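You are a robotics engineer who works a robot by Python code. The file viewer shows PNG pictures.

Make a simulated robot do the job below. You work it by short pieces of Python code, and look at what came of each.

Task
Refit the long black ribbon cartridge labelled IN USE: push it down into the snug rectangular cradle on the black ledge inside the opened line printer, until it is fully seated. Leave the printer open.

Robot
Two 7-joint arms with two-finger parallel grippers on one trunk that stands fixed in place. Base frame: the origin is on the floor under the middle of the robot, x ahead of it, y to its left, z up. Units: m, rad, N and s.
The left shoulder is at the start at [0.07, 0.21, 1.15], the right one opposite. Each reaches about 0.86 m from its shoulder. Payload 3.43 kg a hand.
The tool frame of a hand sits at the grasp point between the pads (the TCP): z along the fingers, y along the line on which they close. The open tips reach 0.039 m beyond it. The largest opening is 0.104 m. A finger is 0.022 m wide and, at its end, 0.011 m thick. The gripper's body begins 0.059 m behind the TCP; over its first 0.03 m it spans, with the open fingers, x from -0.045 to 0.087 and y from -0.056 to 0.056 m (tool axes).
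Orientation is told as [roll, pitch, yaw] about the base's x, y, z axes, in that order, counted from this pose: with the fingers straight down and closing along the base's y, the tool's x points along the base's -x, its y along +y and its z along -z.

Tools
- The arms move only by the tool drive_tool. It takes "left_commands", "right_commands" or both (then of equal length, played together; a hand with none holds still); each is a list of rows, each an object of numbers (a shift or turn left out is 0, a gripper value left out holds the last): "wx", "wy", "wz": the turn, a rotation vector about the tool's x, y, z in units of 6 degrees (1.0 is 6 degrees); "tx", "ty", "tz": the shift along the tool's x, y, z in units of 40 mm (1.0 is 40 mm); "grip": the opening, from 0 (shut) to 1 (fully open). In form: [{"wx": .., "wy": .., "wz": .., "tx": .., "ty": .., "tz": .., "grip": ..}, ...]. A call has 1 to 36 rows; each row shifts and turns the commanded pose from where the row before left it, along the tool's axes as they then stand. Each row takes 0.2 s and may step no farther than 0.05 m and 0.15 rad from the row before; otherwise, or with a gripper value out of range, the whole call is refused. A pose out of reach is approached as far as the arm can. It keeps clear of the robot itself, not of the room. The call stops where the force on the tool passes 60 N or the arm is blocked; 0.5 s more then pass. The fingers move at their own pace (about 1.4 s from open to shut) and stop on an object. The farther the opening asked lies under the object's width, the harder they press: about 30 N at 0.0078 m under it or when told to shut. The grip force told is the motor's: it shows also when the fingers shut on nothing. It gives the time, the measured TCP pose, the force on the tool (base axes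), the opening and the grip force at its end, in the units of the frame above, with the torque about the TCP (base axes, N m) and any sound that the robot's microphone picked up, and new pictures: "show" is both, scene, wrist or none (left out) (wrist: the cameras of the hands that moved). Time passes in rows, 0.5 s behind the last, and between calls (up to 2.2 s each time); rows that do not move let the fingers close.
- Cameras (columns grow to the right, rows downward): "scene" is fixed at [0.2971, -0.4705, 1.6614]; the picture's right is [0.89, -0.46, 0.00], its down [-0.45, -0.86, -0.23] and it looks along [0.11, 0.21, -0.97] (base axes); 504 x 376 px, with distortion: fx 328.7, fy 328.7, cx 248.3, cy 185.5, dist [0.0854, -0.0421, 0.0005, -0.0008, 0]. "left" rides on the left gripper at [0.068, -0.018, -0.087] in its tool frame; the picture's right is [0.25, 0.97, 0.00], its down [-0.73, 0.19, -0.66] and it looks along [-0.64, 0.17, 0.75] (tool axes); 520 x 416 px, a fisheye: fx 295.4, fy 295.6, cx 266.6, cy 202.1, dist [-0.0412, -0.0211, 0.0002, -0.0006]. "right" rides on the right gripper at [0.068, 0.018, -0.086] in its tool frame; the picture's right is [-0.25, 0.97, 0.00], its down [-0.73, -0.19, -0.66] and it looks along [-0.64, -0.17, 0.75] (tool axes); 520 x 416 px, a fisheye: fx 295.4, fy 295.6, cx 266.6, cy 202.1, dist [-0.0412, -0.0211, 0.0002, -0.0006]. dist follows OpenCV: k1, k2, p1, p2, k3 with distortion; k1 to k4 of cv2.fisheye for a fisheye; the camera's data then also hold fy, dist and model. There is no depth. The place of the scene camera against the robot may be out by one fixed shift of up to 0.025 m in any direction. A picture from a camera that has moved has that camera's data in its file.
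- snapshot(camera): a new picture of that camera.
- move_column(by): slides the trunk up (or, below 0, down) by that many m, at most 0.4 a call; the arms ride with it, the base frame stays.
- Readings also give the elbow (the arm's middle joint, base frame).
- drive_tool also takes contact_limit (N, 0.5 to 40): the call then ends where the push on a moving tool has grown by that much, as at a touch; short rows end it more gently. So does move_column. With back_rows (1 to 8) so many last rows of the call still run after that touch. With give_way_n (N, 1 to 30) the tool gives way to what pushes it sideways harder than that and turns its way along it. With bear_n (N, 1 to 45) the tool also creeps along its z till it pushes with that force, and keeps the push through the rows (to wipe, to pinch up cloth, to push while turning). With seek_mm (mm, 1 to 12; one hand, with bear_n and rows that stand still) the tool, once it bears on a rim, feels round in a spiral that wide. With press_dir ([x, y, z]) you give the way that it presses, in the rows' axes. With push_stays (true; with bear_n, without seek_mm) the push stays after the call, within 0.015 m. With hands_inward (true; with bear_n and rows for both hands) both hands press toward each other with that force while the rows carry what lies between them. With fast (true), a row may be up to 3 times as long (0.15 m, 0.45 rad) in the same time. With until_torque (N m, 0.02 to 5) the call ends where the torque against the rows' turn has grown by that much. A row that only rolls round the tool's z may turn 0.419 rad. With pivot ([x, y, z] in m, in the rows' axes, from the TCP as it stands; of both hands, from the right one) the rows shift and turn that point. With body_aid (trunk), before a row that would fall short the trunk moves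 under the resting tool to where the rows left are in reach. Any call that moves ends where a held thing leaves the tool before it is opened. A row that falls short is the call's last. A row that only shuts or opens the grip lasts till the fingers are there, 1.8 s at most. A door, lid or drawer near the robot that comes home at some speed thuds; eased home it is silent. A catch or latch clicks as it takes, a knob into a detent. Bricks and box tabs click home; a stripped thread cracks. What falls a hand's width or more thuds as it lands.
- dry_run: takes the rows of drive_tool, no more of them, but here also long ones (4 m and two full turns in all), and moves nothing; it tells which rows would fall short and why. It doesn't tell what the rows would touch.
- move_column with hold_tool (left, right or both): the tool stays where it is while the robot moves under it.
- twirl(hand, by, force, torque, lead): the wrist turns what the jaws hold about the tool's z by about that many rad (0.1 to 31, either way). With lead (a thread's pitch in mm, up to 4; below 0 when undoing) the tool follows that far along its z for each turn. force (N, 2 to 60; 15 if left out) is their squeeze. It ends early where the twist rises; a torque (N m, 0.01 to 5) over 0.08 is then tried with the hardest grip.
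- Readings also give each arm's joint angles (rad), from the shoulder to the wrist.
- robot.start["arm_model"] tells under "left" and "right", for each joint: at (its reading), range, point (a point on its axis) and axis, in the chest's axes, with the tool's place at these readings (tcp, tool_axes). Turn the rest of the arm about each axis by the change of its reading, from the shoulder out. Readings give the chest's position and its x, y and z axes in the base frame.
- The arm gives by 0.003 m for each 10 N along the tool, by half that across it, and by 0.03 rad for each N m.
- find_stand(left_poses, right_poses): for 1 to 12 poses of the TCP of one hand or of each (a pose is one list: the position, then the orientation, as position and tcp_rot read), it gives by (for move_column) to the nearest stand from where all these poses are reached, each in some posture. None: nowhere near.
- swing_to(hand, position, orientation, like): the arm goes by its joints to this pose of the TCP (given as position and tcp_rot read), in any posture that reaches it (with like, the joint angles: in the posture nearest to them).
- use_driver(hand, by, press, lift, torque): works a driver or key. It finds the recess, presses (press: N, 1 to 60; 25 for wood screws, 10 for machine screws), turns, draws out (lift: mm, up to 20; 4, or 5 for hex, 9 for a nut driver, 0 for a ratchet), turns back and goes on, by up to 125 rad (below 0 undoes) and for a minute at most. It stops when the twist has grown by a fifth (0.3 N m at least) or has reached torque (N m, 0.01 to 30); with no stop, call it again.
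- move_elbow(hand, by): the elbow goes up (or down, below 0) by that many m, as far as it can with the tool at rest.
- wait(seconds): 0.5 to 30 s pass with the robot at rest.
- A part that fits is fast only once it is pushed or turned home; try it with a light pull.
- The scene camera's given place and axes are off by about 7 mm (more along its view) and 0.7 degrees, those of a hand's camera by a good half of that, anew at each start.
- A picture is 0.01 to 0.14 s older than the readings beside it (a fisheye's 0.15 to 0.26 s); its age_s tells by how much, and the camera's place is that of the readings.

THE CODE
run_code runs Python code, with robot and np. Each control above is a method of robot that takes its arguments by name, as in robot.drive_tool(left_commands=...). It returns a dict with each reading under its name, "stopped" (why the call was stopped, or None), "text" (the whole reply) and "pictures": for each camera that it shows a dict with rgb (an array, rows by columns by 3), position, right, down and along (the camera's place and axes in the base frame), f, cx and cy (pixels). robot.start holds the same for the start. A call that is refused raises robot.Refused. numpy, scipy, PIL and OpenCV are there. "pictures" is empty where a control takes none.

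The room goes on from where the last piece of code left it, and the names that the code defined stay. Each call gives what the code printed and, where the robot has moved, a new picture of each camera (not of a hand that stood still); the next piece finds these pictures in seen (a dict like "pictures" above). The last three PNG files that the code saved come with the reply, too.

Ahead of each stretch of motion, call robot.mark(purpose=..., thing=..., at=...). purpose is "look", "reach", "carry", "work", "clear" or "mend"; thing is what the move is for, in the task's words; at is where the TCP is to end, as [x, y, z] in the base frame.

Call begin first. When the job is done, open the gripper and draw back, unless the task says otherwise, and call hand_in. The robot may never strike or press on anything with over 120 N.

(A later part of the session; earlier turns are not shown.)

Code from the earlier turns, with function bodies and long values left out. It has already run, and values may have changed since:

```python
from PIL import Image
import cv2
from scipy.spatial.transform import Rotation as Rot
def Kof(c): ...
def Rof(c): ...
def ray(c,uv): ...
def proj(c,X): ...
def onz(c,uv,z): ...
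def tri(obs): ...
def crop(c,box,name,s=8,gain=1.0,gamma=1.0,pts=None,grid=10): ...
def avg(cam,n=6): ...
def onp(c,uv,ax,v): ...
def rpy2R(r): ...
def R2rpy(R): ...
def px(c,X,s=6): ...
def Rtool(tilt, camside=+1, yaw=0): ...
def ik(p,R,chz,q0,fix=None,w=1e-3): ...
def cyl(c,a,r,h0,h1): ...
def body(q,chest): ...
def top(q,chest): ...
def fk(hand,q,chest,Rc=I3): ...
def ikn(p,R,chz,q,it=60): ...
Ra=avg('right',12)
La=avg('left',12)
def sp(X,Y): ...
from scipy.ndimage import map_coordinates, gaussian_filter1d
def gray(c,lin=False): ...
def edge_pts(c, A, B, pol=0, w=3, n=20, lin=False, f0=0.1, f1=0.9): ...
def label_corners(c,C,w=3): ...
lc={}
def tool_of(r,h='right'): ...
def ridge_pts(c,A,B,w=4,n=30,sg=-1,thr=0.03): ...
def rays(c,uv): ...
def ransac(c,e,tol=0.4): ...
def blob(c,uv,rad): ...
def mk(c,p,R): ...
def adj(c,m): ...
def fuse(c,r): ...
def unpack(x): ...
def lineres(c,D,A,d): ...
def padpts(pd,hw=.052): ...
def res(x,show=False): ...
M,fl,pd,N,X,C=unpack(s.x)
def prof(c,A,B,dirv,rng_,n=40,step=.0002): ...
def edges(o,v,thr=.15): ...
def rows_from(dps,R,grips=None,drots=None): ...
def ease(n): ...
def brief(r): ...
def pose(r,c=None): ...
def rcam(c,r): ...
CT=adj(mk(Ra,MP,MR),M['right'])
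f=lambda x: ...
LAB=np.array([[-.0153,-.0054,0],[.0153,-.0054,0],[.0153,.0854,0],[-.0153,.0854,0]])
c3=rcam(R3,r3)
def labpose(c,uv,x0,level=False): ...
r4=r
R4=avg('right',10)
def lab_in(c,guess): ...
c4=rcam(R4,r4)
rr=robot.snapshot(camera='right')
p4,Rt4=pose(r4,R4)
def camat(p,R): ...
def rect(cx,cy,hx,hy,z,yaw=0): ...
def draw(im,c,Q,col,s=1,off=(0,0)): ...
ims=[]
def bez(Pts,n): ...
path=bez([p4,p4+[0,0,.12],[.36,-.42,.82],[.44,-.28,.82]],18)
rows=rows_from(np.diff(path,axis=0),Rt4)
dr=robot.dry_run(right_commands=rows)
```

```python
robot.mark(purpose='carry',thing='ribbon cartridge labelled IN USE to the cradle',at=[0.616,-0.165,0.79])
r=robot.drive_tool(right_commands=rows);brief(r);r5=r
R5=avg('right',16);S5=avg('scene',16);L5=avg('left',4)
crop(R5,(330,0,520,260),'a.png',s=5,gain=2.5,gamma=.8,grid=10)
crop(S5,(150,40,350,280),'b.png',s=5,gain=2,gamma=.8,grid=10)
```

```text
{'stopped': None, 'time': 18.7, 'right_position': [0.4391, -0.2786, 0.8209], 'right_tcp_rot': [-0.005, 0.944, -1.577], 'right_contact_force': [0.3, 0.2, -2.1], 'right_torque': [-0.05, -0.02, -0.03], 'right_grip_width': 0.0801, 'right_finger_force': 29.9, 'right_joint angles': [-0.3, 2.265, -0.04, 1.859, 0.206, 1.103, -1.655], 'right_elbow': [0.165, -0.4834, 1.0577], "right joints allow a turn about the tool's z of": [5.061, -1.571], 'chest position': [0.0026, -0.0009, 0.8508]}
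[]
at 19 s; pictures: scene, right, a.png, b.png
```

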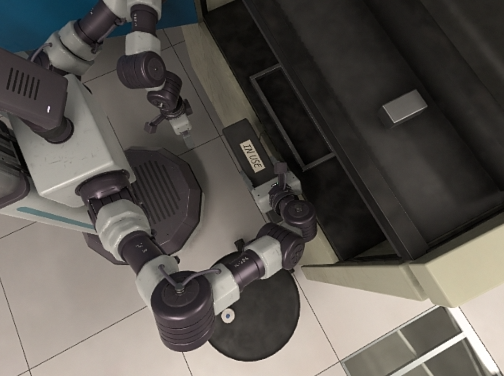

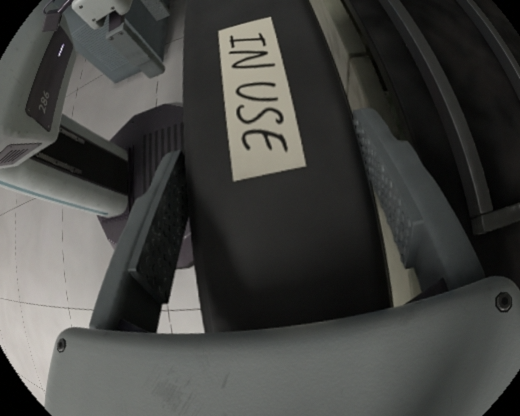

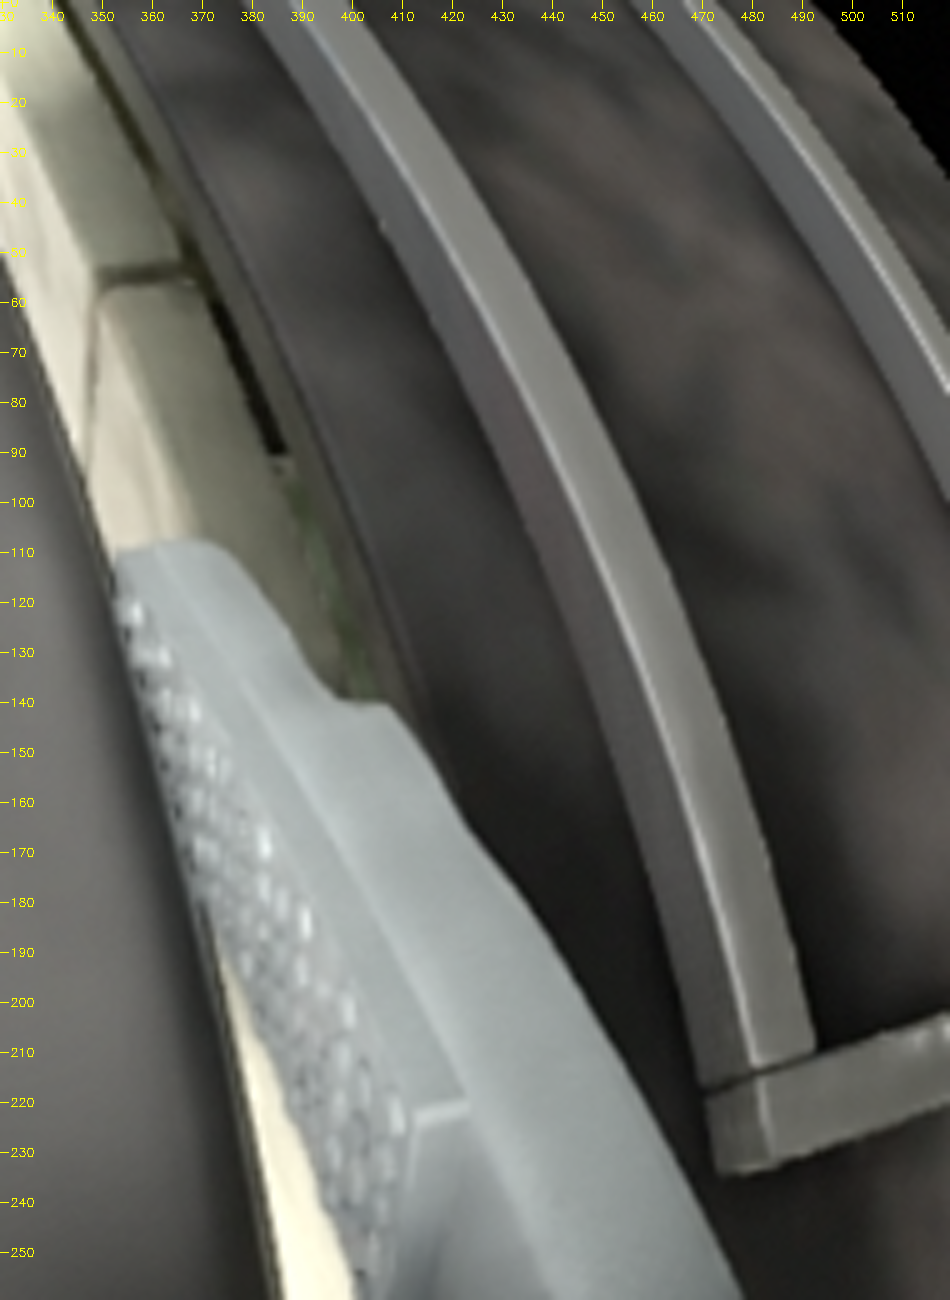

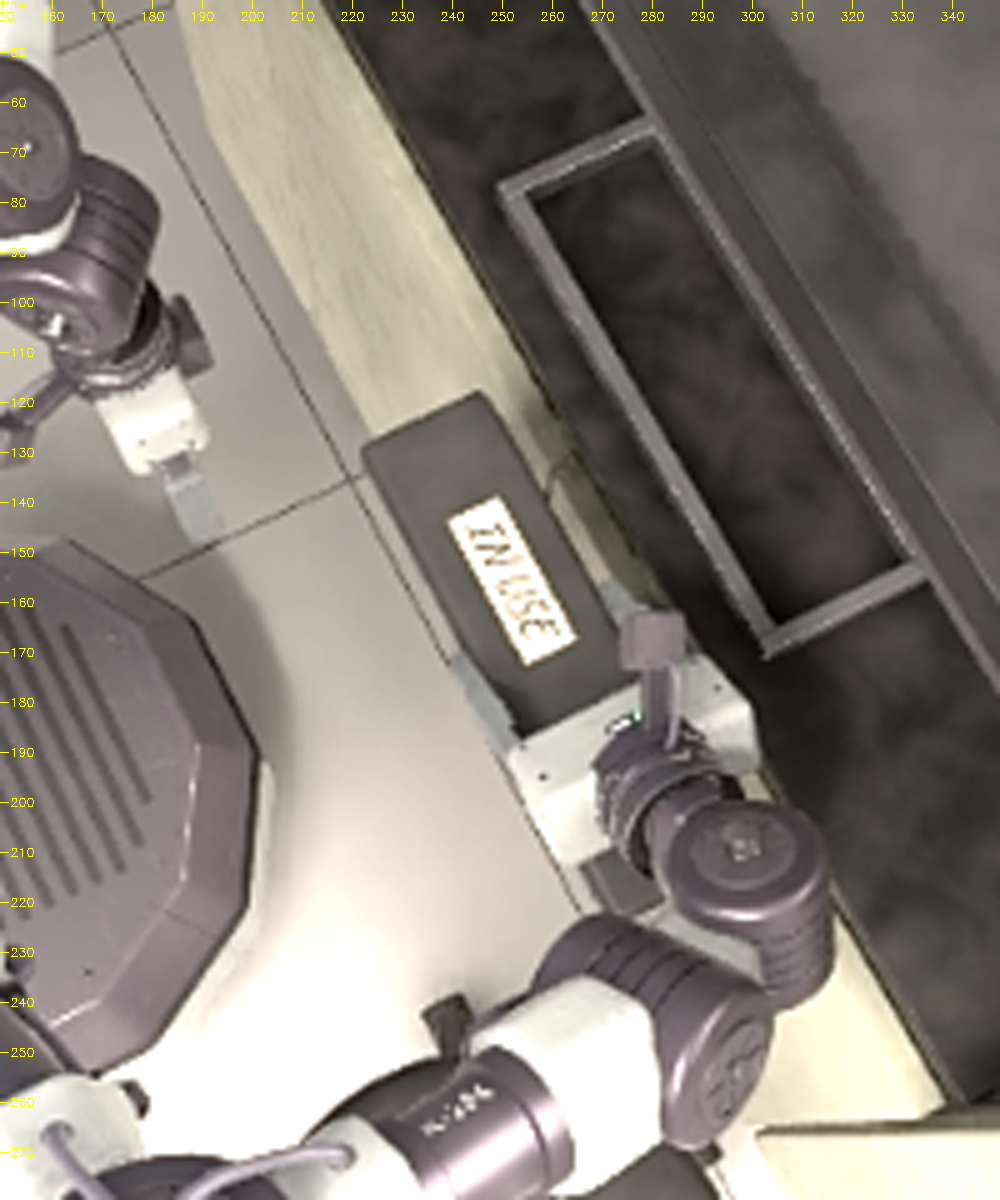

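```python
c5=rcam(R5,r5);CS=C['Sa']
lc['R5']=lab_in(R5,lc['R4']);print(lc['R5']-lc['R4']);print(labpose(c5,lc['R5'],[.44,-.26,.81]))
def scam(c): return mk(c,CS['position'],Rof(CS))
xl=labpose(c5,lc['R5'],[.44,-.26,.81])[0];Lw=xl[:3]+Rot.from_rotvec(xl[3:]).apply(LAB)
lc['S5']=label_corners(scam(S5),Lw,w=2.2);print('scene label diff',lc['S5']-proj(CS,Lw))
print('NR',tri([(CS,(302.5,170.5)),(C['Ra'],(383.7,226.5)),(c5,(483,233))]))
for p_ in [(492.7,210),(481,213.5),(483,233),(519,202),(519,219.5),(519,76),(452,100),(462.5,100)]: print(p_,onz(c5,p_,.7555))
print('wall bottom',onp(c5,(473,234.5),0,.557),onp(c5,(435,100),0,.557))
g=onp(CS,(342,260),2,.738);print('ledge corner',g)
print('crossbar',onp(CS,(401.5,257.5),0,g[0]),onp(CS,(397.5,256),1,g[1]),onp(CS,(397.5,256),0,g[0]))
def body(q,chest):
    pts,axs,t,R=fk('right',q,chest)
    d=pts[4]-pts[3];u=pts[3]-pts[1]
    return np.concatenate([cyl(pts[4],axs[4],.037,-.054,.056),cyl(pts[5],axs[5],.036,-.056,.056),cyl(pts[3],d,.043,0,np.linalg.norm(d)),cyl(pts[1],u,.055,0.05,np.linalg.norm(u)+.04)]),pts
q=np.array(r5['right_joint angles']);p5,Rt5=pose(r5,R5)
for p_ in bez([p5,[.47,-.22,.82],[.5,-.165,.81],[.55,-.165,.81]],6).tolist()+[[.58,-.165,.805],[.616,-.165,.8]]:
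    q,e=ikn(np.array(p_),Rt5,.851,q);print(np.round(p_,3),np.round(q,2),round(top(q,np.array([.003,-.003,.851]))[0],3))
```

```text
[[ 0.0432 -0.0334]
 [-0.0348 -0.0126]
 [ 0.0316 -0.0092]
 [-0.1192 -0.1695]]
(array([ 0.4381, -0.2614,  0.8111,  0.0079,  0.0008, -0.0044]), np.float64(0.09556528486416482))
scene label diff [[0.972  0.287 ]
 [0.9478 0.3849]
 [1.0001 0.5252]
 [0.8136 0.4732]]
NR (array([ 0.557 , -0.3122,  0.7549]), [array([ 0.2, -0.1]), array([ 0.6, -0.1]), array([-0.6,  1.4])])
(492.7, 210) [ 0.5697 -0.2992  0.7555]
(481, 213.5) [ 0.5588 -0.2992  0.7555]
(483, 233) [ 0.5573 -0.3114  0.7555]
(519, 202) [ 0.5981 -0.2996  0.7555]
(519, 219.5) [ 0.5942 -0.311   0.7555]
(519, 76) [ 0.6629 -0.1987  0.7555]
(452, 100) [ 0.5655 -0.2196  0.7555]
(462.5, 100) [ 0.5752 -0.2204  0.7555]
wall bottom [ 0.557  -0.3108  0.741 ] [ 0.557  -0.2128  0.7449]
ledge corner [ 0.53   -0.5745  0.738 ]
crossbar [ 0.53   -0.5775  1.0795] [ 0.5302 -0.5745  1.0682] [ 0.53   -0.5744  1.0687]
[ 0.439 -0.278  0.82 ] [-0.32  2.26 -0.04  1.85  0.21  1.1  -1.66] 0
[ 0.445 -0.266  0.82 ] [-0.35  2.27  0.01  1.86  0.22  1.07 -1.64] 0
[ 0.462 -0.236  0.819] [-0.44  2.31  0.11  1.85  0.24  1.01 -1.58] 0
[ 0.487 -0.2    0.815] [-0.56  2.37  0.23  1.82  0.26  0.94 -1.52] 0.99
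[ 0.516 -0.174  0.812] [-0.67  2.42  0.33  1.73  0.29  0.92 -1.47] 0.995
[ 0.54  -0.166  0.81 ] [-0.75  2.46  0.39  1.64  0.31  0.94 -1.43] 1.002
[ 0.55  -0.165  0.81 ] [-0.78  2.47  0.41  1.6   0.32  0.96 -1.42] 1.006
[ 0.58  -0.165  0.805] [-0.88  2.5   0.47  1.45  0.34  1.01 -1.39] 0.999
[ 0.616 -0.165  0.8  ] [-1.01  2.52  0.66  1.27  0.16  1.11 -1.49] 0.994
at 19 s; pictures: none, as the robot has not moved
```

```python
zr=.7552
cams={'R5':c5,'Sa':CS,'La':C['La'],'Ra':C['Ra'],'R1':C['R1']}
for n,segs in {'R5':[(-.295,-.275),(-.26,-.24),(-.22,-.2),(-.18,-.16),(-.14,-.12),(-.11,-.09)],'Sa':[(-.29,-.23),(-.18,-.12),(-.07,-.01)],'La':[(-.18,-.12),(-.07,-.01)],'Ra':[(-.295,-.27)],'R1':[(-.295,-.27),(-.25,-.2)]}.items():
    for y0,y1 in segs:
        print(n,y0,'near',edges(*prof(cams[n],[0,y0,zr],[0,y1,zr],[1,0,0],(.538,.58))),'far',edges(*prof(cams[n],[0,y0,zr],[0,y1,zr],[1,0,0],(.635,.685))))
for n,(x0_,x1_) in {'R5':(.573,.59),'Sa':(.58,.64),'Ra':(.58,.63),'R1':(.58,.63)}.items():
    print(n,'right end',edges(*prof(cams[n],[x0_,0,zr],[x1_,0,zr],[0,1,0],(-.325,-.285))))
for n,(x0_,x1_) in {'Sa':(.58,.64),'La':(.58,.63)}.items():
    print(n,'left end',edges(*prof(cams[n],[x0_,0,zr],[x1_,0,zr],[0,1,0],(-.015,.03))))
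```

```text
R5 -0.295 near [(0.5492, 8.6), (0.5582, 21.7), (0.5598, -11.6), (0.5702, -14.8)] far [(0.636, 0.1), (0.638, 0.1), (0.648, 0.1)]
R5 -0.26 near [(0.5492, 5.8), (0.5582, 19.6), (0.5598, -8.0), (0.5702, -14.6)] far [(0.643, -0.0)]
R5 -0.22 near [(0.5494, 8.2), (0.5584, 17.6), (0.5602, -6.9), (0.5704, -15.2)] far [(0.6402, -1.4), (0.6434, 4.6), (0.6604, 0.8)]
R5 -0.18 near [(0.5494, 8.5), (0.5586, 15.1), (0.5604, -6.5), (0.5706, -13.3)] far [(0.6434, 4.6), (0.661, 9.5), (0.6642, -5.2), (0.6742, -6.1)]
R5 -0.14 near [(0.5496, 8.2), (0.5586, 10.4), (0.5606, -4.2), (0.5708, -11.8)] far [(0.6436, 3.2), (0.6612, 7.4), (0.6644, -3.7), (0.6744, -5.3)]
R5 -0.11 near [(0.5428, -0.6), (0.5448, -0.6), (0.5476, -0.4), (0.5506, 1.6), (0.5562, 1.5), (0.5592, 1.7), (0.5622, 1.0), (0.5652, 0.9), (0.5718, -2.6), (0.5786, -2.2)] far [(0.6402, -0.8), (0.6438, 1.7), (0.6508, 0.8), (0.6614, 4.3), (0.6648, -1.1), (0.6746, -4.8)]
Sa -0.29 near [(0.5526, 2.1), (0.5572, 7.9), (0.5612, -2.6), (0.5696, -10.3)] far [(0.6528, 2.6), (0.6586, 9.5), (0.6624, -5.9), (0.6678, -3.6)]
Sa -0.18 near [(0.553, 3.3), (0.5576, 5.8), (0.5614, -1.6), (0.5698, -9.6)] far [(0.653, 2.8), (0.6588, 7.2), (0.6626, -4.0), (0.668, -3.1)]
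Sa -0.07 near [(0.5534, 2.7), (0.558, 4.6), (0.5702, -9.2)] far [(0.6532, 2.3), (0.6592, 5.4), (0.663, -1.7), (0.668, -3.1)]
La -0.18 near [(0.5454, 9.7), (0.558, 21.6), (0.5616, -9.2), (0.5714, -15.0)] far [(0.6434, 5.4), (0.6602, 16.6), (0.6648, -4.9), (0.6734, -12.6)]
La -0.07 near [(0.546, 6.3), (0.5586, 13.5), (0.5622, -4.4), (0.572, -15.3)] far [(0.644, 3.3), (0.6606, 12.4), (0.6654, -6.1), (0.6748, -9.0)]
Ra -0.295 near [(0.541, 3.7), (0.5576, 6.0), (0.5616, -2.9), (0.5716, -6.3), (0.5772, 1.0)] far [(0.6374, 2.5), (0.6588, 5.7), (0.6642, -3.0), (0.6738, -4.3)]
R1 -0.295 near [(0.5464, 3.3), (0.5578, 5.1), (0.5614, -1.9), (0.571, -7.2)] far [(0.6382, -0.7), (0.6444, 2.3), (0.6596, 3.0), (0.6644, -1.8), (0.6736, -4.1)]
R1 -0.25 near [(0.547, 1.5), (0.5522, 0.5), (0.5582, 2.8), (0.5662, 0.5), (0.5712, -3.2)] far [(0.6384, -0.5), (0.6444, 1.6), (0.66, 1.9), (0.6738, -3.3)]
R5 right end [(-0.3114, 12.4), (-0.2996, -15.8)]
Sa right end [(-0.3144, 8.4), (-0.31, -2.8), (-0.302, -8.8)]
Ra right end [(-0.3184, 2.8), (-0.3132, 4.4), (-0.3104, -2.9), (-0.3014, -4.7)]
R1 right end [(-0.313, 13.5), (-0.3094, -10.4), (-0.3004, -4.0)]
Sa left end [(-0.0004, 2.1), (0.0074, 9.0), (0.0116, -4.5), (0.02, -6.1)]
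La left end [(0.0054, 12.7), (0.0092, -5.3), (0.0188, -9.9)]
at 19 s; pictures: none, as the robot has not moved
```

```python
tgt=p5+[0.178,0.1164,-0.015];print(tgt)
path=bez([p5,p5+[.035,.07,0],tgt+[-.09,0,.006],tgt],12)
rows=rows_from(np.diff(path,axis=0),Rt5)
dr=robot.dry_run(right_commands=rows);print(dr['text'])
if dr['text'].startswith('every row is in reach'):
    r=robot.drive_tool(right_commands=rows);brief(r);r6=r
    R6=avg('right',16);S6=avg('scene',16)
    print('arm top',top(np.array(r6['right_joint angles']),np.array(r6['chest position']))[0])
    crop(R6,(120,0,480,340),'a.png',s=3,gain=2.5,gamma=.8,grid=20)
    crop(S6,(220,40,400,230),'b.png',s=6,gain=2,gamma=.8,grid=10)
```

```text
[ 0.6166 -0.1616  0.8054]
every row is in reach
{'stopped': None, 'time': 21.5, 'right_position': [0.618, -0.1621, 0.8059], 'right_tcp_rot': [-0.007, 0.944, -1.577], 'right_contact_force': [0.6, 0.2, -2.5], 'right_torque': [-0.02, 0.01, 0.01], 'right_grip_width': 0.0801, 'right_finger_force': 29.4, 'right_joint angles': [-0.976, 2.55, 0.553, 1.267, 0.36, 1.103, -1.347], 'right_elbow': [0.3371, -0.3945, 1.0004], "right joints allow a turn about the tool's z of": [5.061, -1.571], 'chest position': [0.0027, -0.0017, 0.85]}
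[]
arm top 0.9984019408807688
at 21 s; pictures: scene, right, a.png, b.png
```

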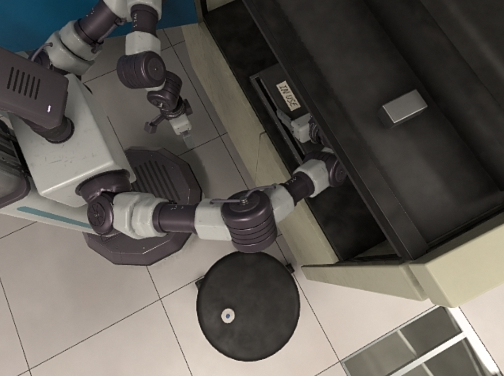

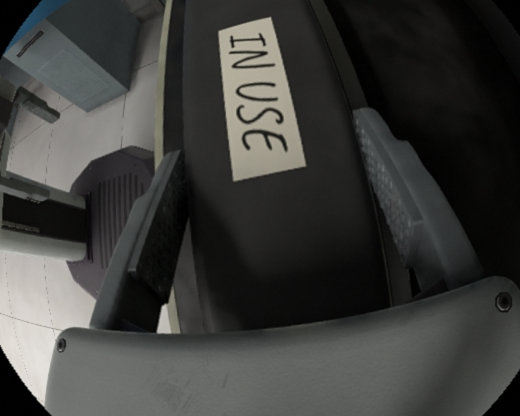

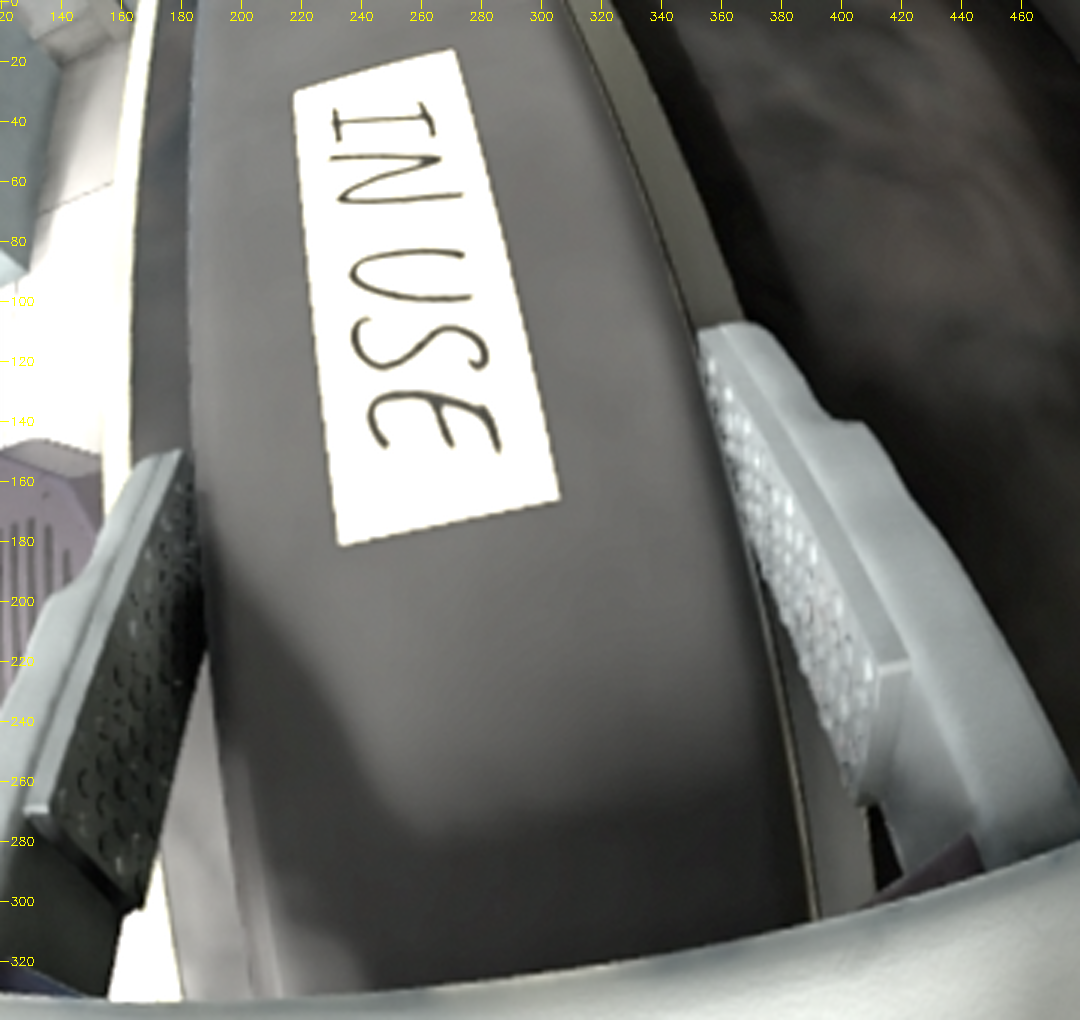

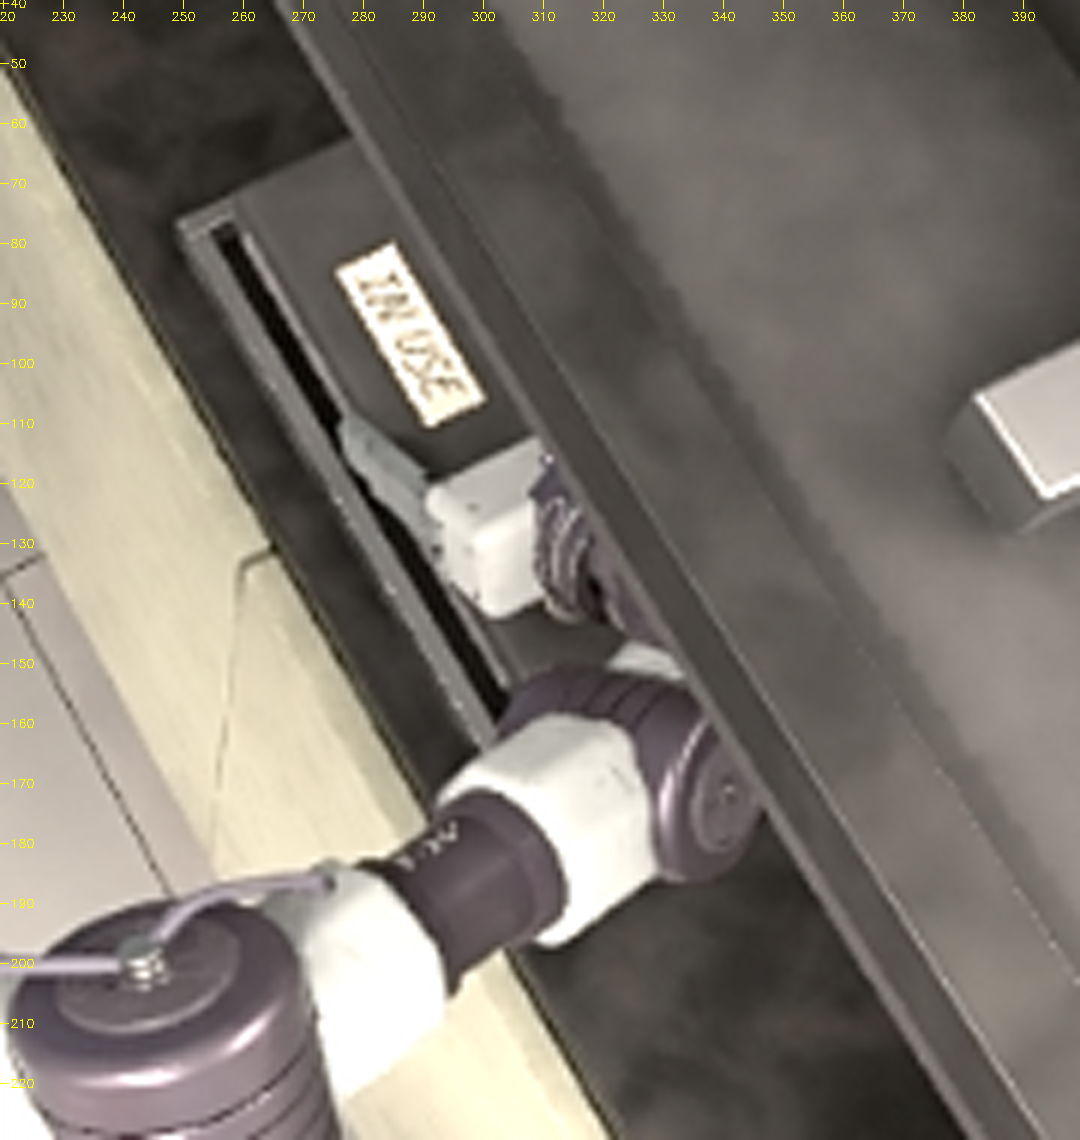

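```python
def check(Rp,Sp,r):
    c=rcam(Rp,r);uv=lab_in(Rp,lc['R4']);xl,e=labpose(c,uv,[.616,-.145,.79]);print('label (hand cam)',xl,e,'moved in hand',np.abs(uv-lc['R4']).max())
    for y0,y1 in [(-.195,-.188),(-.09,-.07),(-.06,-.04),(-.035,-.02)]:
        print(y0,'far',edges(*prof(c,[0,y0,zr],[0,y1,zr],[1,0,0],(.655,.685))),'near',edges(*prof(c,[0,y0,zr],[0,y1,zr],[1,0,0],(.545,.575))))
    Lw=xl[:3]+Rot.from_rotvec(xl[3:]).apply(LAB);us=label_corners(scam(Sp),Lw,w=2.2)
    W=np.array([onz(CS,u,z) for u,z in zip(us,Lw[:,2])]);print('label (scene)',W.mean(0)-[0,.04,0])
    return c,xl
c6,xl6=check(R6,S6,r6)
zf=xl6[2]-.026
for y0,y1 in [(-.27,-.21),(-.11,-.07),(-.06,-.01)]: print('scene near side',y0,edges(*prof(scam(S6),[0,y0,zf],[0,y1,zf],[1,0,0],(.545,.595))))
print('scene left end',edges(*prof(scam(S6),[.59,0,xl6[2]-.002],[.63,0,xl6[2]-.002],[0,1,0],(-.02,.02))))
print('scene left end S5',edges(*prof(scam(S5),[.42,0,.809],[.46,0,.809],[0,1,0],(-.135,-.1))))
```

```text
label (hand cam) [ 0.6168 -0.1453  0.7967  0.0068 -0.0009 -0.0033] 0.151392880361243 moved in hand 0.11059245142493523
-0.195 far [(0.6624, 16.4), (0.6636, -14.8), (0.6646, 5.9), (0.6712, 9.7), (0.6738, 4.1), (0.6756, 2.6), (0.6772, -3.9)] near [(0.5594, -15.4), (0.5658, -4.7)]
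-0.09 far [(0.6586, -2.5), (0.6636, -7.5), (0.6648, 8.5), (0.6752, -14.6)] near [(0.5458, 2.7), (0.5596, 10.1)]
-0.06 far [(0.6586, -3.0), (0.6636, -6.9), (0.6648, 9.5), (0.6752, -14.5)] near [(0.5462, 2.2), (0.5596, 11.0)]
-0.035 far [(0.6588, -3.0), (0.6636, -5.6), (0.6648, 10.2), (0.6756, -14.4)] near [(0.5464, 1.8), (0.5596, 11.3)]
label (scene) [ 0.6168 -0.147   0.7969]
scene near side -0.27 [(0.5528, 8.2), (0.565, -11.3), (0.5772, 12.1), (0.5814, -5.2), (0.5858, 4.9)]
scene near side -0.11 [(0.5488, 3.2), (0.5532, 5.6), (0.5652, -10.9), (0.5772, 13.0), (0.5822, -8.5), (0.5868, 2.5)]
scene near side -0.06 [(0.5486, 2.9), (0.5534, 4.3), (0.5652, -9.7), (0.5774, 13.4), (0.5824, -8.9), (0.5872, 2.1)]
scene left end [(-0.0008, -3.1)]
scene left end S5 [(-0.1204, -3.3), (-0.116, 15.1)]
at 21 s; pictures: none, as the robot has not moved
```

```python
p6,Rt6=pose(r6,R6);print(p6)
robot.mark(purpose='carry',thing='ribbon cartridge into the cradle',at=[0.617,-0.162,0.786])
dps=[[-.0005,0,-.004],[0,0,-.004],[0,0,-.0025]]+[[0,0,-.001]]*9
r=robot.drive_tool(right_commands=rows_from(dps,Rt6),contact_limit=5);brief(r);r7=r
R7=avg('right',12);S7=avg('scene',12);c7,xl7=check(R7,S7,r7)
crop(S7,(235,50,345,185),'b.png',s=8,gain=2,gamma=.8,grid=10)
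```

```text
[ 0.6174 -0.1618  0.8057]
{'stopped': None, 'time': 24.0, 'right_position': [0.6168, -0.1619, 0.787], 'right_tcp_rot': [-0.004, 0.945, -1.575], 'right_contact_force': [-0.9, -1.0, -0.8], 'right_torque': [-0.05, -0.06, 0.01], 'right_grip_width': 0.0801, 'right_finger_force': 29.3, 'right_joint angles': [-0.998, 2.55, 0.536, 1.281, 0.37, 1.073, -1.372], 'right_elbow': [0.3387, -0.3943, 0.9945], "right joints allow a turn about the tool's z of": [4.887, -1.571], 'chest position': [0.0026, -0.0017, 0.8501]}
[]
label (hand cam) [ 0.6161 -0.1447  0.7786  0.0071 -0.0031 -0.0034] 0.16962865174343733 moved in hand 0.1071114508627602
-0.195 far [(0.6584, 16.2), (0.6594, -16.5), (0.6606, 4.5), (0.6662, 13.7), (0.6684, 3.5), (0.6714, -2.6), (0.6844, 4.4)] near [(0.5578, 69.5), (0.5678, -91.6)]
-0.09 far [(0.6596, -10.2), (0.6606, 7.9), (0.6716, -22.7), (0.6774, 3.9)] near [(0.5576, 27.9), (0.5678, -15.6)]
-0.06 far [(0.6558, -3.3), (0.6596, -8.6), (0.6608, 8.2), (0.6716, -21.2), (0.6774, 5.6)] near [(0.5576, 22.6), (0.568, -11.5)]
-0.035 far [(0.6558, -3.1), (0.6596, -8.0), (0.6608, 8.9), (0.6718, -17.9), (0.6776, 3.1)] near [(0.5576, 20.6), (0.5682, -8.6)]
label (scene) [ 0.6172 -0.1472  0.7788]
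at 24 s; pictures: scene, right, b.png
```

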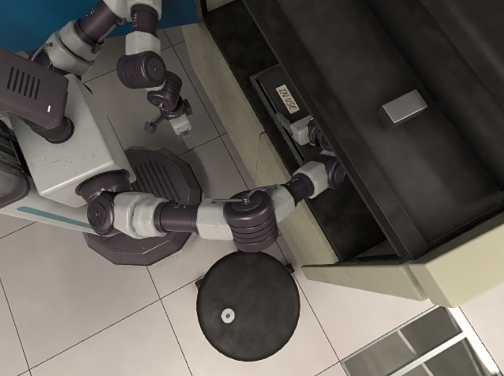

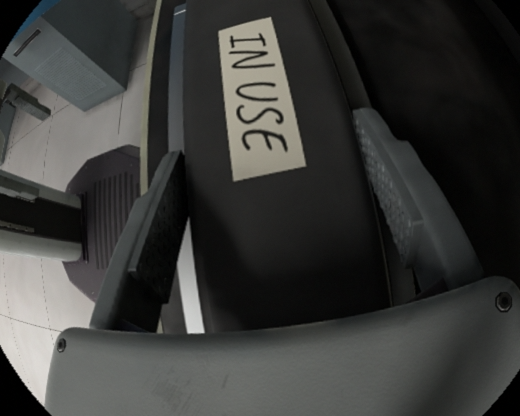

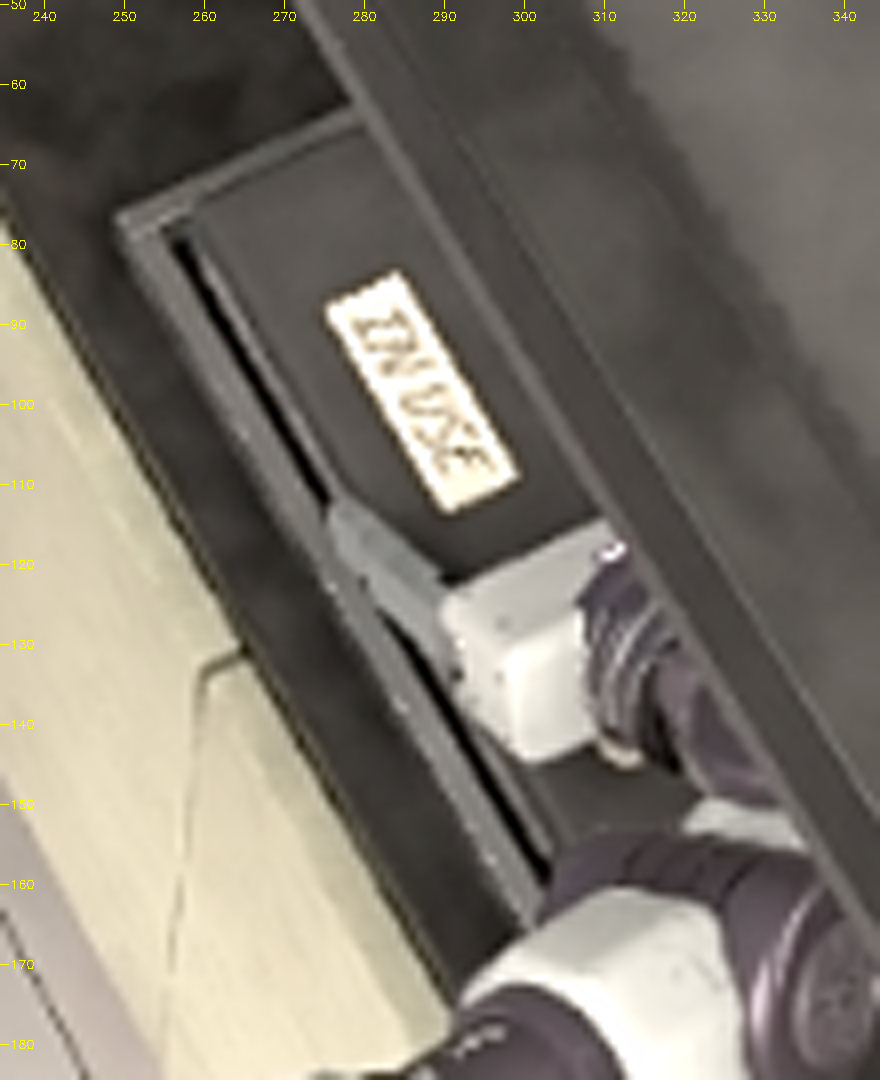

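```python
crop(R7,(140,0,440,340),'a.png',s=4,gain=3,gamma=.8,grid=20)
crop(R7,(290,0,400,120),'b.png',s=7,gain=4,gamma=.8,grid=10)
crop(R6,(290,0,400,120),'c.png',s=7,gain=4,gamma=.8,grid=10)
print(c5['position'],c6['position'],c7['position'])
```

```text
[ 0.4553 -0.3051  0.923 ] [ 0.6342 -0.189   0.9083] [ 0.6332 -0.1885  0.8902]
at 24 s; pictures: a.png, b.png, c.png
```

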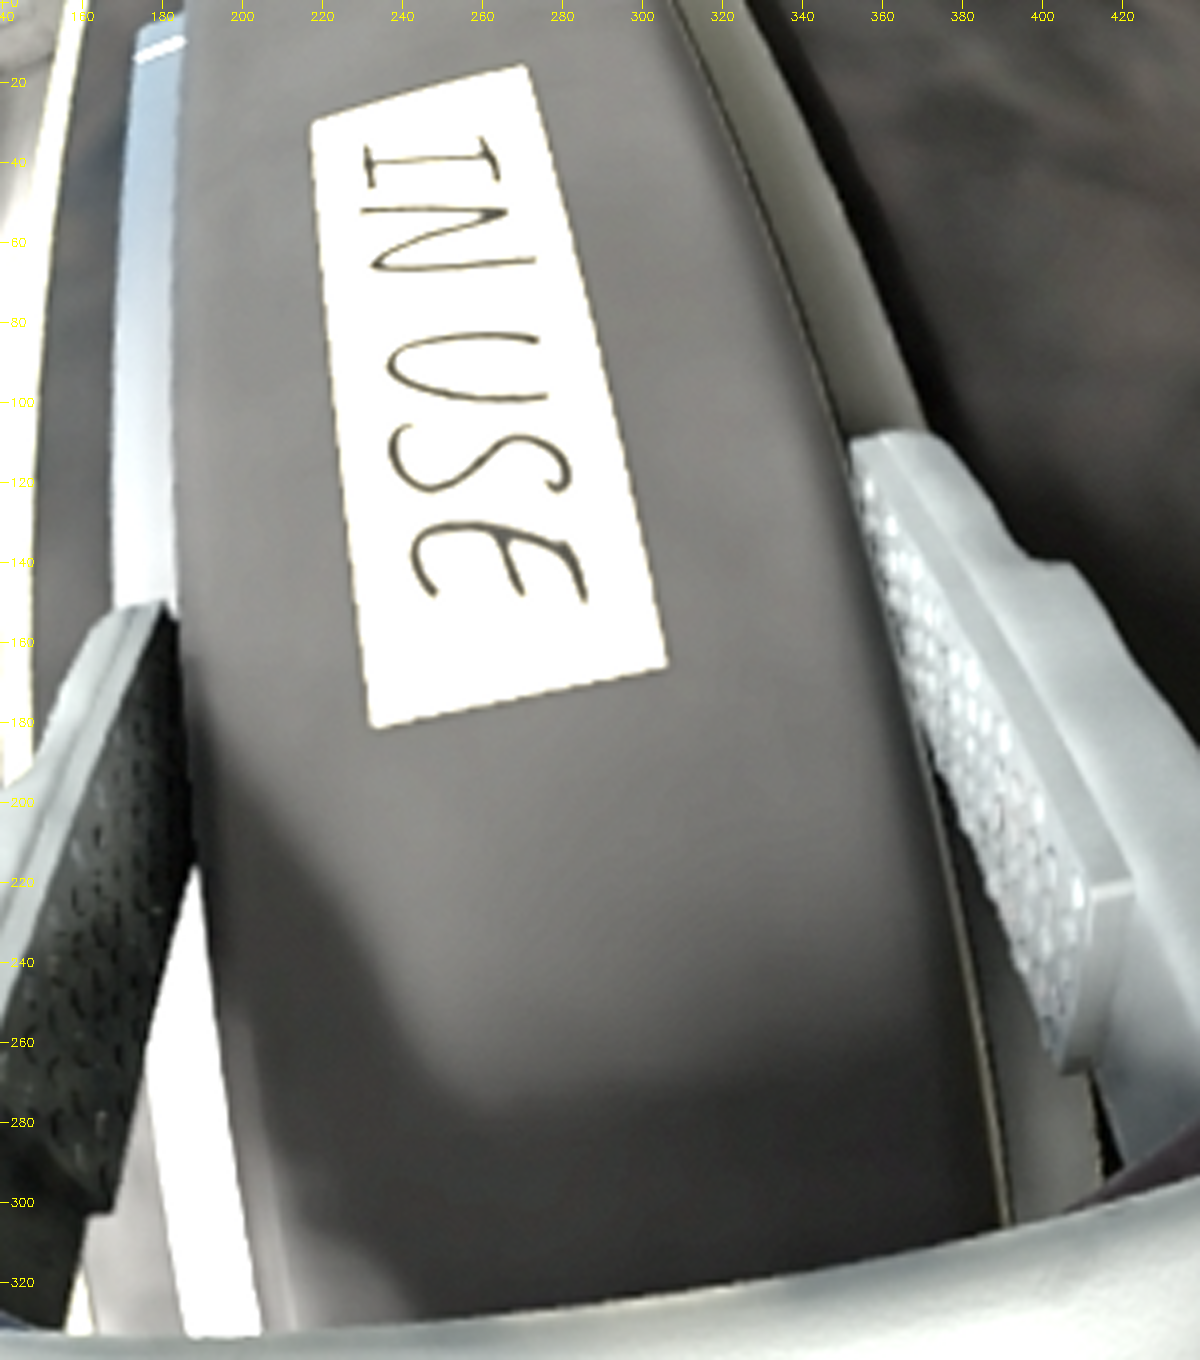

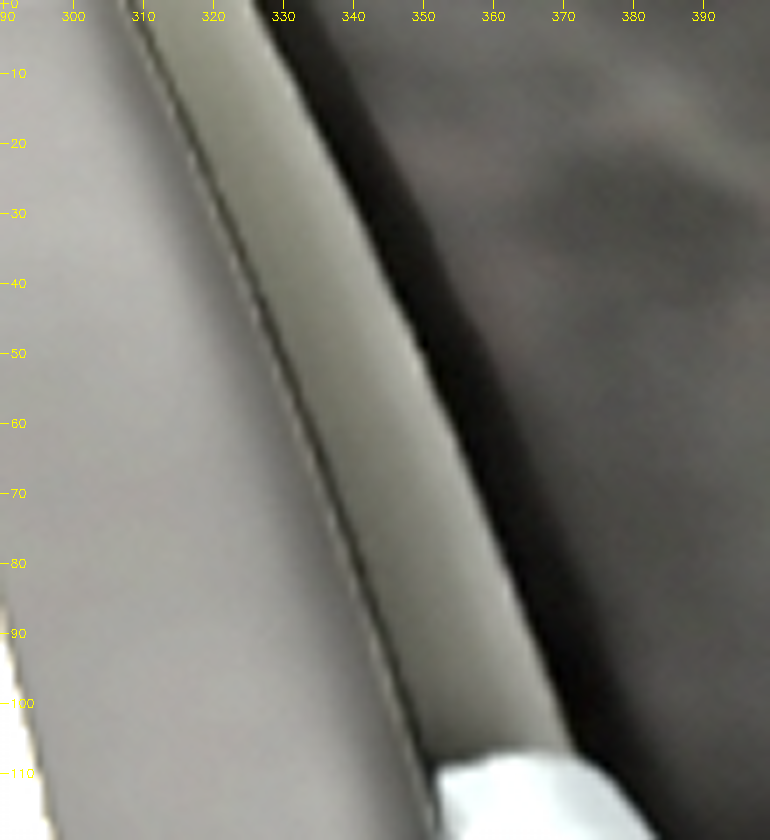

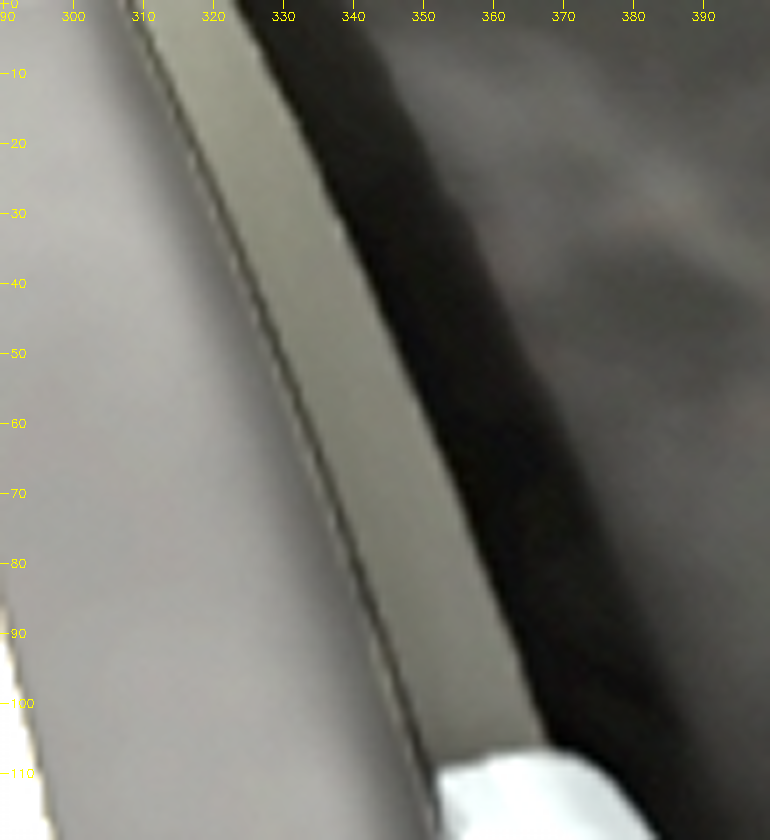

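```python
print('left end',edges(*prof(c7,[.56,0,zr],[.566,0,zr],[0,1,0],(-.01,.028))))
for y0,y1 in [(-.205,-.195),(-.19,-.18),(-.1,-.08),(-.06,-.04),(-.02,0)]:
    print(y0,'near',edges(*prof(c7,[0,y0,zr],[0,y1,zr],[1,0,0],(.552,.572)),thr=.3),'far',edges(*prof(c7,[0,y0,zr],[0,y1,zr],[1,0,0],(.657,.675)),thr=.3))
print('scene left end',edges(*prof(scam(S7),[.59,0,zr],[.63,0,zr],[0,1,0],(-.02,.03))))
for y0,y1 in [(-.27,-.21),(-.11,-.07),(-.06,-.01)]: print('scene near side',y0,edges(*prof(scam(S7),[0,y0,zr],[0,y1,zr],[1,0,0],(.545,.595))))
p7,Rt7=pose(r7,R7);print(p7+padpts(pd+[0,-.0038,-.0038],.04)[[0,1]]@Rt7.T)
```

```text
left end [(0.0098, 33.9), (0.0122, -32.1), (0.0226, -11.4)]
-0.205 near [(0.5576, 81.6), (0.5678, -96.5)] far [(0.6584, 15.7), (0.6594, -16.4), (0.6606, 6.5), (0.6714, -9.4), (0.6726, 6.5)]
-0.19 near [(0.5578, 63.8), (0.5678, -87.2)] far [(0.6584, 13.0), (0.6596, -13.8), (0.6646, 17.3)]
-0.1 near [(0.5576, 30.1), (0.5678, -17.7)] far [(0.6596, -10.4), (0.6606, 7.3), (0.6714, -21.6)]
-0.06 near [(0.5576, 22.6), (0.568, -11.5)] far [(0.6596, -8.6), (0.6608, 8.2), (0.6716, -21.2)]
-0.02 near [(0.5576, 21.0), (0.5682, -7.2)] far [(0.6578, -2.1), (0.6602, -2.1), (0.6656, 2.1), (0.6742, -3.9)]
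scene left end [(0.008, -2.0), (0.0124, 3.4), (0.02, -4.7)]
scene near side -0.27 [(0.5574, 8.8), (0.5616, -1.9), (0.57, -12.3), (0.5762, 10.8), (0.5808, -3.0), (0.5852, 4.5)]
scene near side -0.11 [(0.5532, 3.3), (0.5578, 5.0), (0.5702, -10.9), (0.5766, 11.4), (0.5814, -7.2), (0.5862, 2.5)]
scene near side -0.06 [(0.5532, 2.8), (0.558, 4.3), (0.5704, -10.2), (0.5766, 12.0), (0.5816, -7.8), (0.586, 2.4)]
[[ 0.5766 -0.1277  0.7763]
 [ 0.5766 -0.1399  0.7594]]
at 24 s; pictures: none, as the robot has not moved
```

```python
robot.mark(purpose='work',thing='push the ribbon cartridge down into the cradle',at=[0.6153,-0.162,0.7835])
dps=[[-.0007,0,-.0006],[-.0006,0,-.0008],[-.0002,0,-.001],[0,0,-.001],[0,0,0],[0,0,0]]
r=robot.drive_tool(right_commands=rows_from(dps,Rt7),contact_limit=15);brief(r);r8=r
R8=avg('right',12);S8=avg('scene',12);c8,xl8=check(R8,S8,r8)
```

```text
{'stopped': None, 'time': 25.4, 'right_position': [0.6165, -0.1614, 0.7873], 'right_tcp_rot': [0.016, 0.953, -1.562], 'right_contact_force': [3.7, 0.6, 7.6], 'right_mean force': [4.42, 0.45, 7.41], 'right_torque': [0.12, -0.19, -0.13], 'right_grip_width': 0.0801, 'right_finger_force': 29.6, 'right_joint angles': [-0.998, 2.543, 0.532, 1.293, 0.377, 1.056, -1.381], 'right_elbow': [0.3374, -0.3958, 0.9908], "right joints allow a turn about the tool's z of": [4.887, -1.571], 'chest position': [0.0023, -0.0014, 0.8501]}
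[]
label (hand cam) [ 0.6156 -0.1447  0.7783  0.0137 -0.0147 -0.0068] 0.1630965064823613 moved in hand 0.10498582755374741
-0.195 far [(0.6582, 15.8), (0.6592, -16.7), (0.6602, 4.3), (0.6658, 13.7), (0.6682, 6.4), (0.6764, 2.7), (0.6844, 4.0)] near [(0.5522, 12.6), (0.5532, 12.3), (0.5566, 70.2), (0.5664, -31.2), (0.5678, -60.6)]
-0.09 far [(0.6598, -9.8), (0.6608, 7.1), (0.6712, -21.7), (0.6768, 3.7)] near [(0.5564, 28.9), (0.5676, -13.1)]
-0.06 far [(0.6556, -3.1), (0.6598, -8.1), (0.661, 8.1), (0.6712, -19.3), (0.6768, 5.4)] near [(0.5566, 22.4), (0.5676, -9.8)]
-0.035 far [(0.6558, -3.1), (0.66, -7.1), (0.6612, 8.1), (0.6714, -17.6), (0.6768, 3.4)] near [(0.5566, 21.6), (0.5676, -6.6)]
label (scene) [ 0.617  -0.1473  0.7789]
at 25 s; pictures: scene
```

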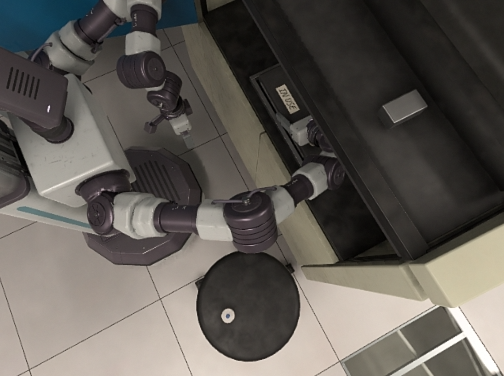

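```python
from scipy.ndimage import gaussian_filter
def ortho(c,xr,yr,z,st_=.001):
    xx,yy=np.meshgrid(np.arange(*xr,st_),np.arange(*yr,st_));Pp=proj(c,np.c_[xx.ravel(),yy.ravel(),np.full(xx.size,z)])
    return map_coordinates(gray(c),[Pp[:,1],Pp[:,0]],order=1).reshape(xx.shape)
def hp(a,s0=1.5,s1=8): a=np.log(a+.01);return (gaussian_filter(a,s0)-gaussian_filter(a,s1))[6:-6,6:-6]
def ncc(a,b): a=a-a.mean();b=b-b.mean();return (a*b).sum()/np.sqrt((a*a).sum()*(b*b).sum())
for z in np.arange(.54,.572,.003):
    print(round(z,3),[round(ncc(hp(ortho(a,xr,yr,z)),hp(ortho(b,xr,yr,z))),3) for a,b,xr,yr in [(c4,C['R1'],(.15,.23),(-.535,-.46)),(c3,C['R1'],(.15,.23),(-.535,-.46)),(c4,scam(S7),(.15,.23),(-.535,-.46))]])
print('ledge')
for z in np.arange(.731,.75,.002):
    print(round(z,3),[round(ncc(hp(ortho(a,xr,yr,z)),hp(ortho(b,xr,yr,z))),3) for a,b,xr,yr in [(c5,CS,(.59,.65),(-.21,-.11)),(c5,C['La'],(.59,.65),(-.21,-.11)),(c7,C['La'],(.69,.78),(-.14,-.03))]])
# real rotation of the hand from floor lines
for nm,c in (('5',c5),('6',c6),('7',c7),('8',c8)):
    print(nm,Rof(c).T.ravel())
g7=gray(R7).astype(np.float32);g8=gray(R8).astype(np.float32)
for box in [(40,40,140,140),(10,220,100,330),(60,130,140,200)]:
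    x0,y0,x1,y1=box;W=np.eye(2,3,dtype=np.float32)
    cc,W=cv2.findTransformECC(g7[y0:y1,x0:x1],g8[y0:y1,x0:x1],W,cv2.MOTION_TRANSLATION);u=((x0+x1)/2,(y0+y1)/2)
    print(box,W[:,2],'predicted',proj(c8,onz(c7,u,0.05))[0]-u)
Image.fromarray(np.clip(L5['rgb'],0,255).astype(np.uint8)).save('c.png')
crop(La,(50,0,105,50),'a.png',s=18,gain=4,gamma=0.8,grid=5,pts=proj(C['La'],[[x,-.4215,z] for x in (.28,.3,.32,.3395) for z in (.5884,.5784,.5684,.5584,.5484)]))
crop(S6,(240,55,300,120),'b.png',s=16,gain=3.5,gamma=0.7,grid=5)
```

```text
0.54 [np.float64(0.118), np.float64(0.149), np.float64(0.158)]
0.543 [np.float64(0.185), np.float64(0.206), np.float64(0.126)]
0.546 [np.float64(0.266), np.float64(0.29), np.float64(0.092)]
0.549 [np.float64(0.378), np.float64(0.428), np.float64(0.098)]
0.552 [np.float64(0.544), np.float64(0.588), np.float64(0.19)]
0.555 [np.float64(0.727), np.float64(0.743), np.float64(0.349)]
0.558 [np.float64(0.832), np.float64(0.818), np.float64(0.467)]
0.561 [np.float64(0.686), np.float64(0.704), np.float64(0.377)]
0.564 [np.float64(0.361), np.float64(0.437), np.float64(0.212)]
0.567 [np.float64(0.179), np.float64(0.217), np.float64(0.147)]
0.57 [np.float64(0.11), np.float64(0.109), np.float64(0.082)]
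ledge
0.731 [np.float64(0.442), np.float64(-0.062), np.float64(-0.211)]
0.733 [np.float64(0.56), np.float64(0.067), np.float64(-0.124)]
0.735 [np.float64(0.681), np.float64(0.258), np.float64(0.034)]
0.737 [np.float64(0.795), np.float64(0.499), np.float64(0.257)]
0.739 [np.float64(0.884), np.float64(0.676), np.float64(0.461)]
0.741 [np.float64(0.924), np.float64(0.818), np.float64(0.615)]
0.743 [np.float64(0.906), np.float64(0.867), np.float64(0.745)]
0.745 [np.float64(0.832), np.float64(0.797), np.float64(0.712)]
0.747 [np.float64(0.712), np.float64(0.603), np.float64(0.569)]
0.749 [np.float64(0.556), np.float64(0.361), np.float64(0.443)]
5 [ 0.9663 -0.1511 -0.2083 -0.1925 -0.9616 -0.1956 -0.1708  0.2291 -0.9583]
6 [ 0.9663 -0.1499 -0.2093 -0.1916 -0.9617 -0.1961 -0.1719  0.2296 -0.958 ]
7 [ 0.9668 -0.1501 -0.207  -0.1915 -0.9614 -0.1974 -0.1694  0.2304 -0.9582]
8 [ 0.9686 -0.1519 -0.197  -0.1923 -0.9595 -0.2057 -0.1578  0.2371 -0.9586]
(40, 40, 140, 140) [-2.3674  1.0885] predicted [-2.2536  1.5403]
(10, 220, 100, 330) [-2.3122  1.6603] predicted [-2.6662  1.7594]
(60, 130, 140, 200) [-3.31    1.8878] predicted [-2.5605  1.7379]
at 25 s; pictures: c.png, a.png, b.png
```

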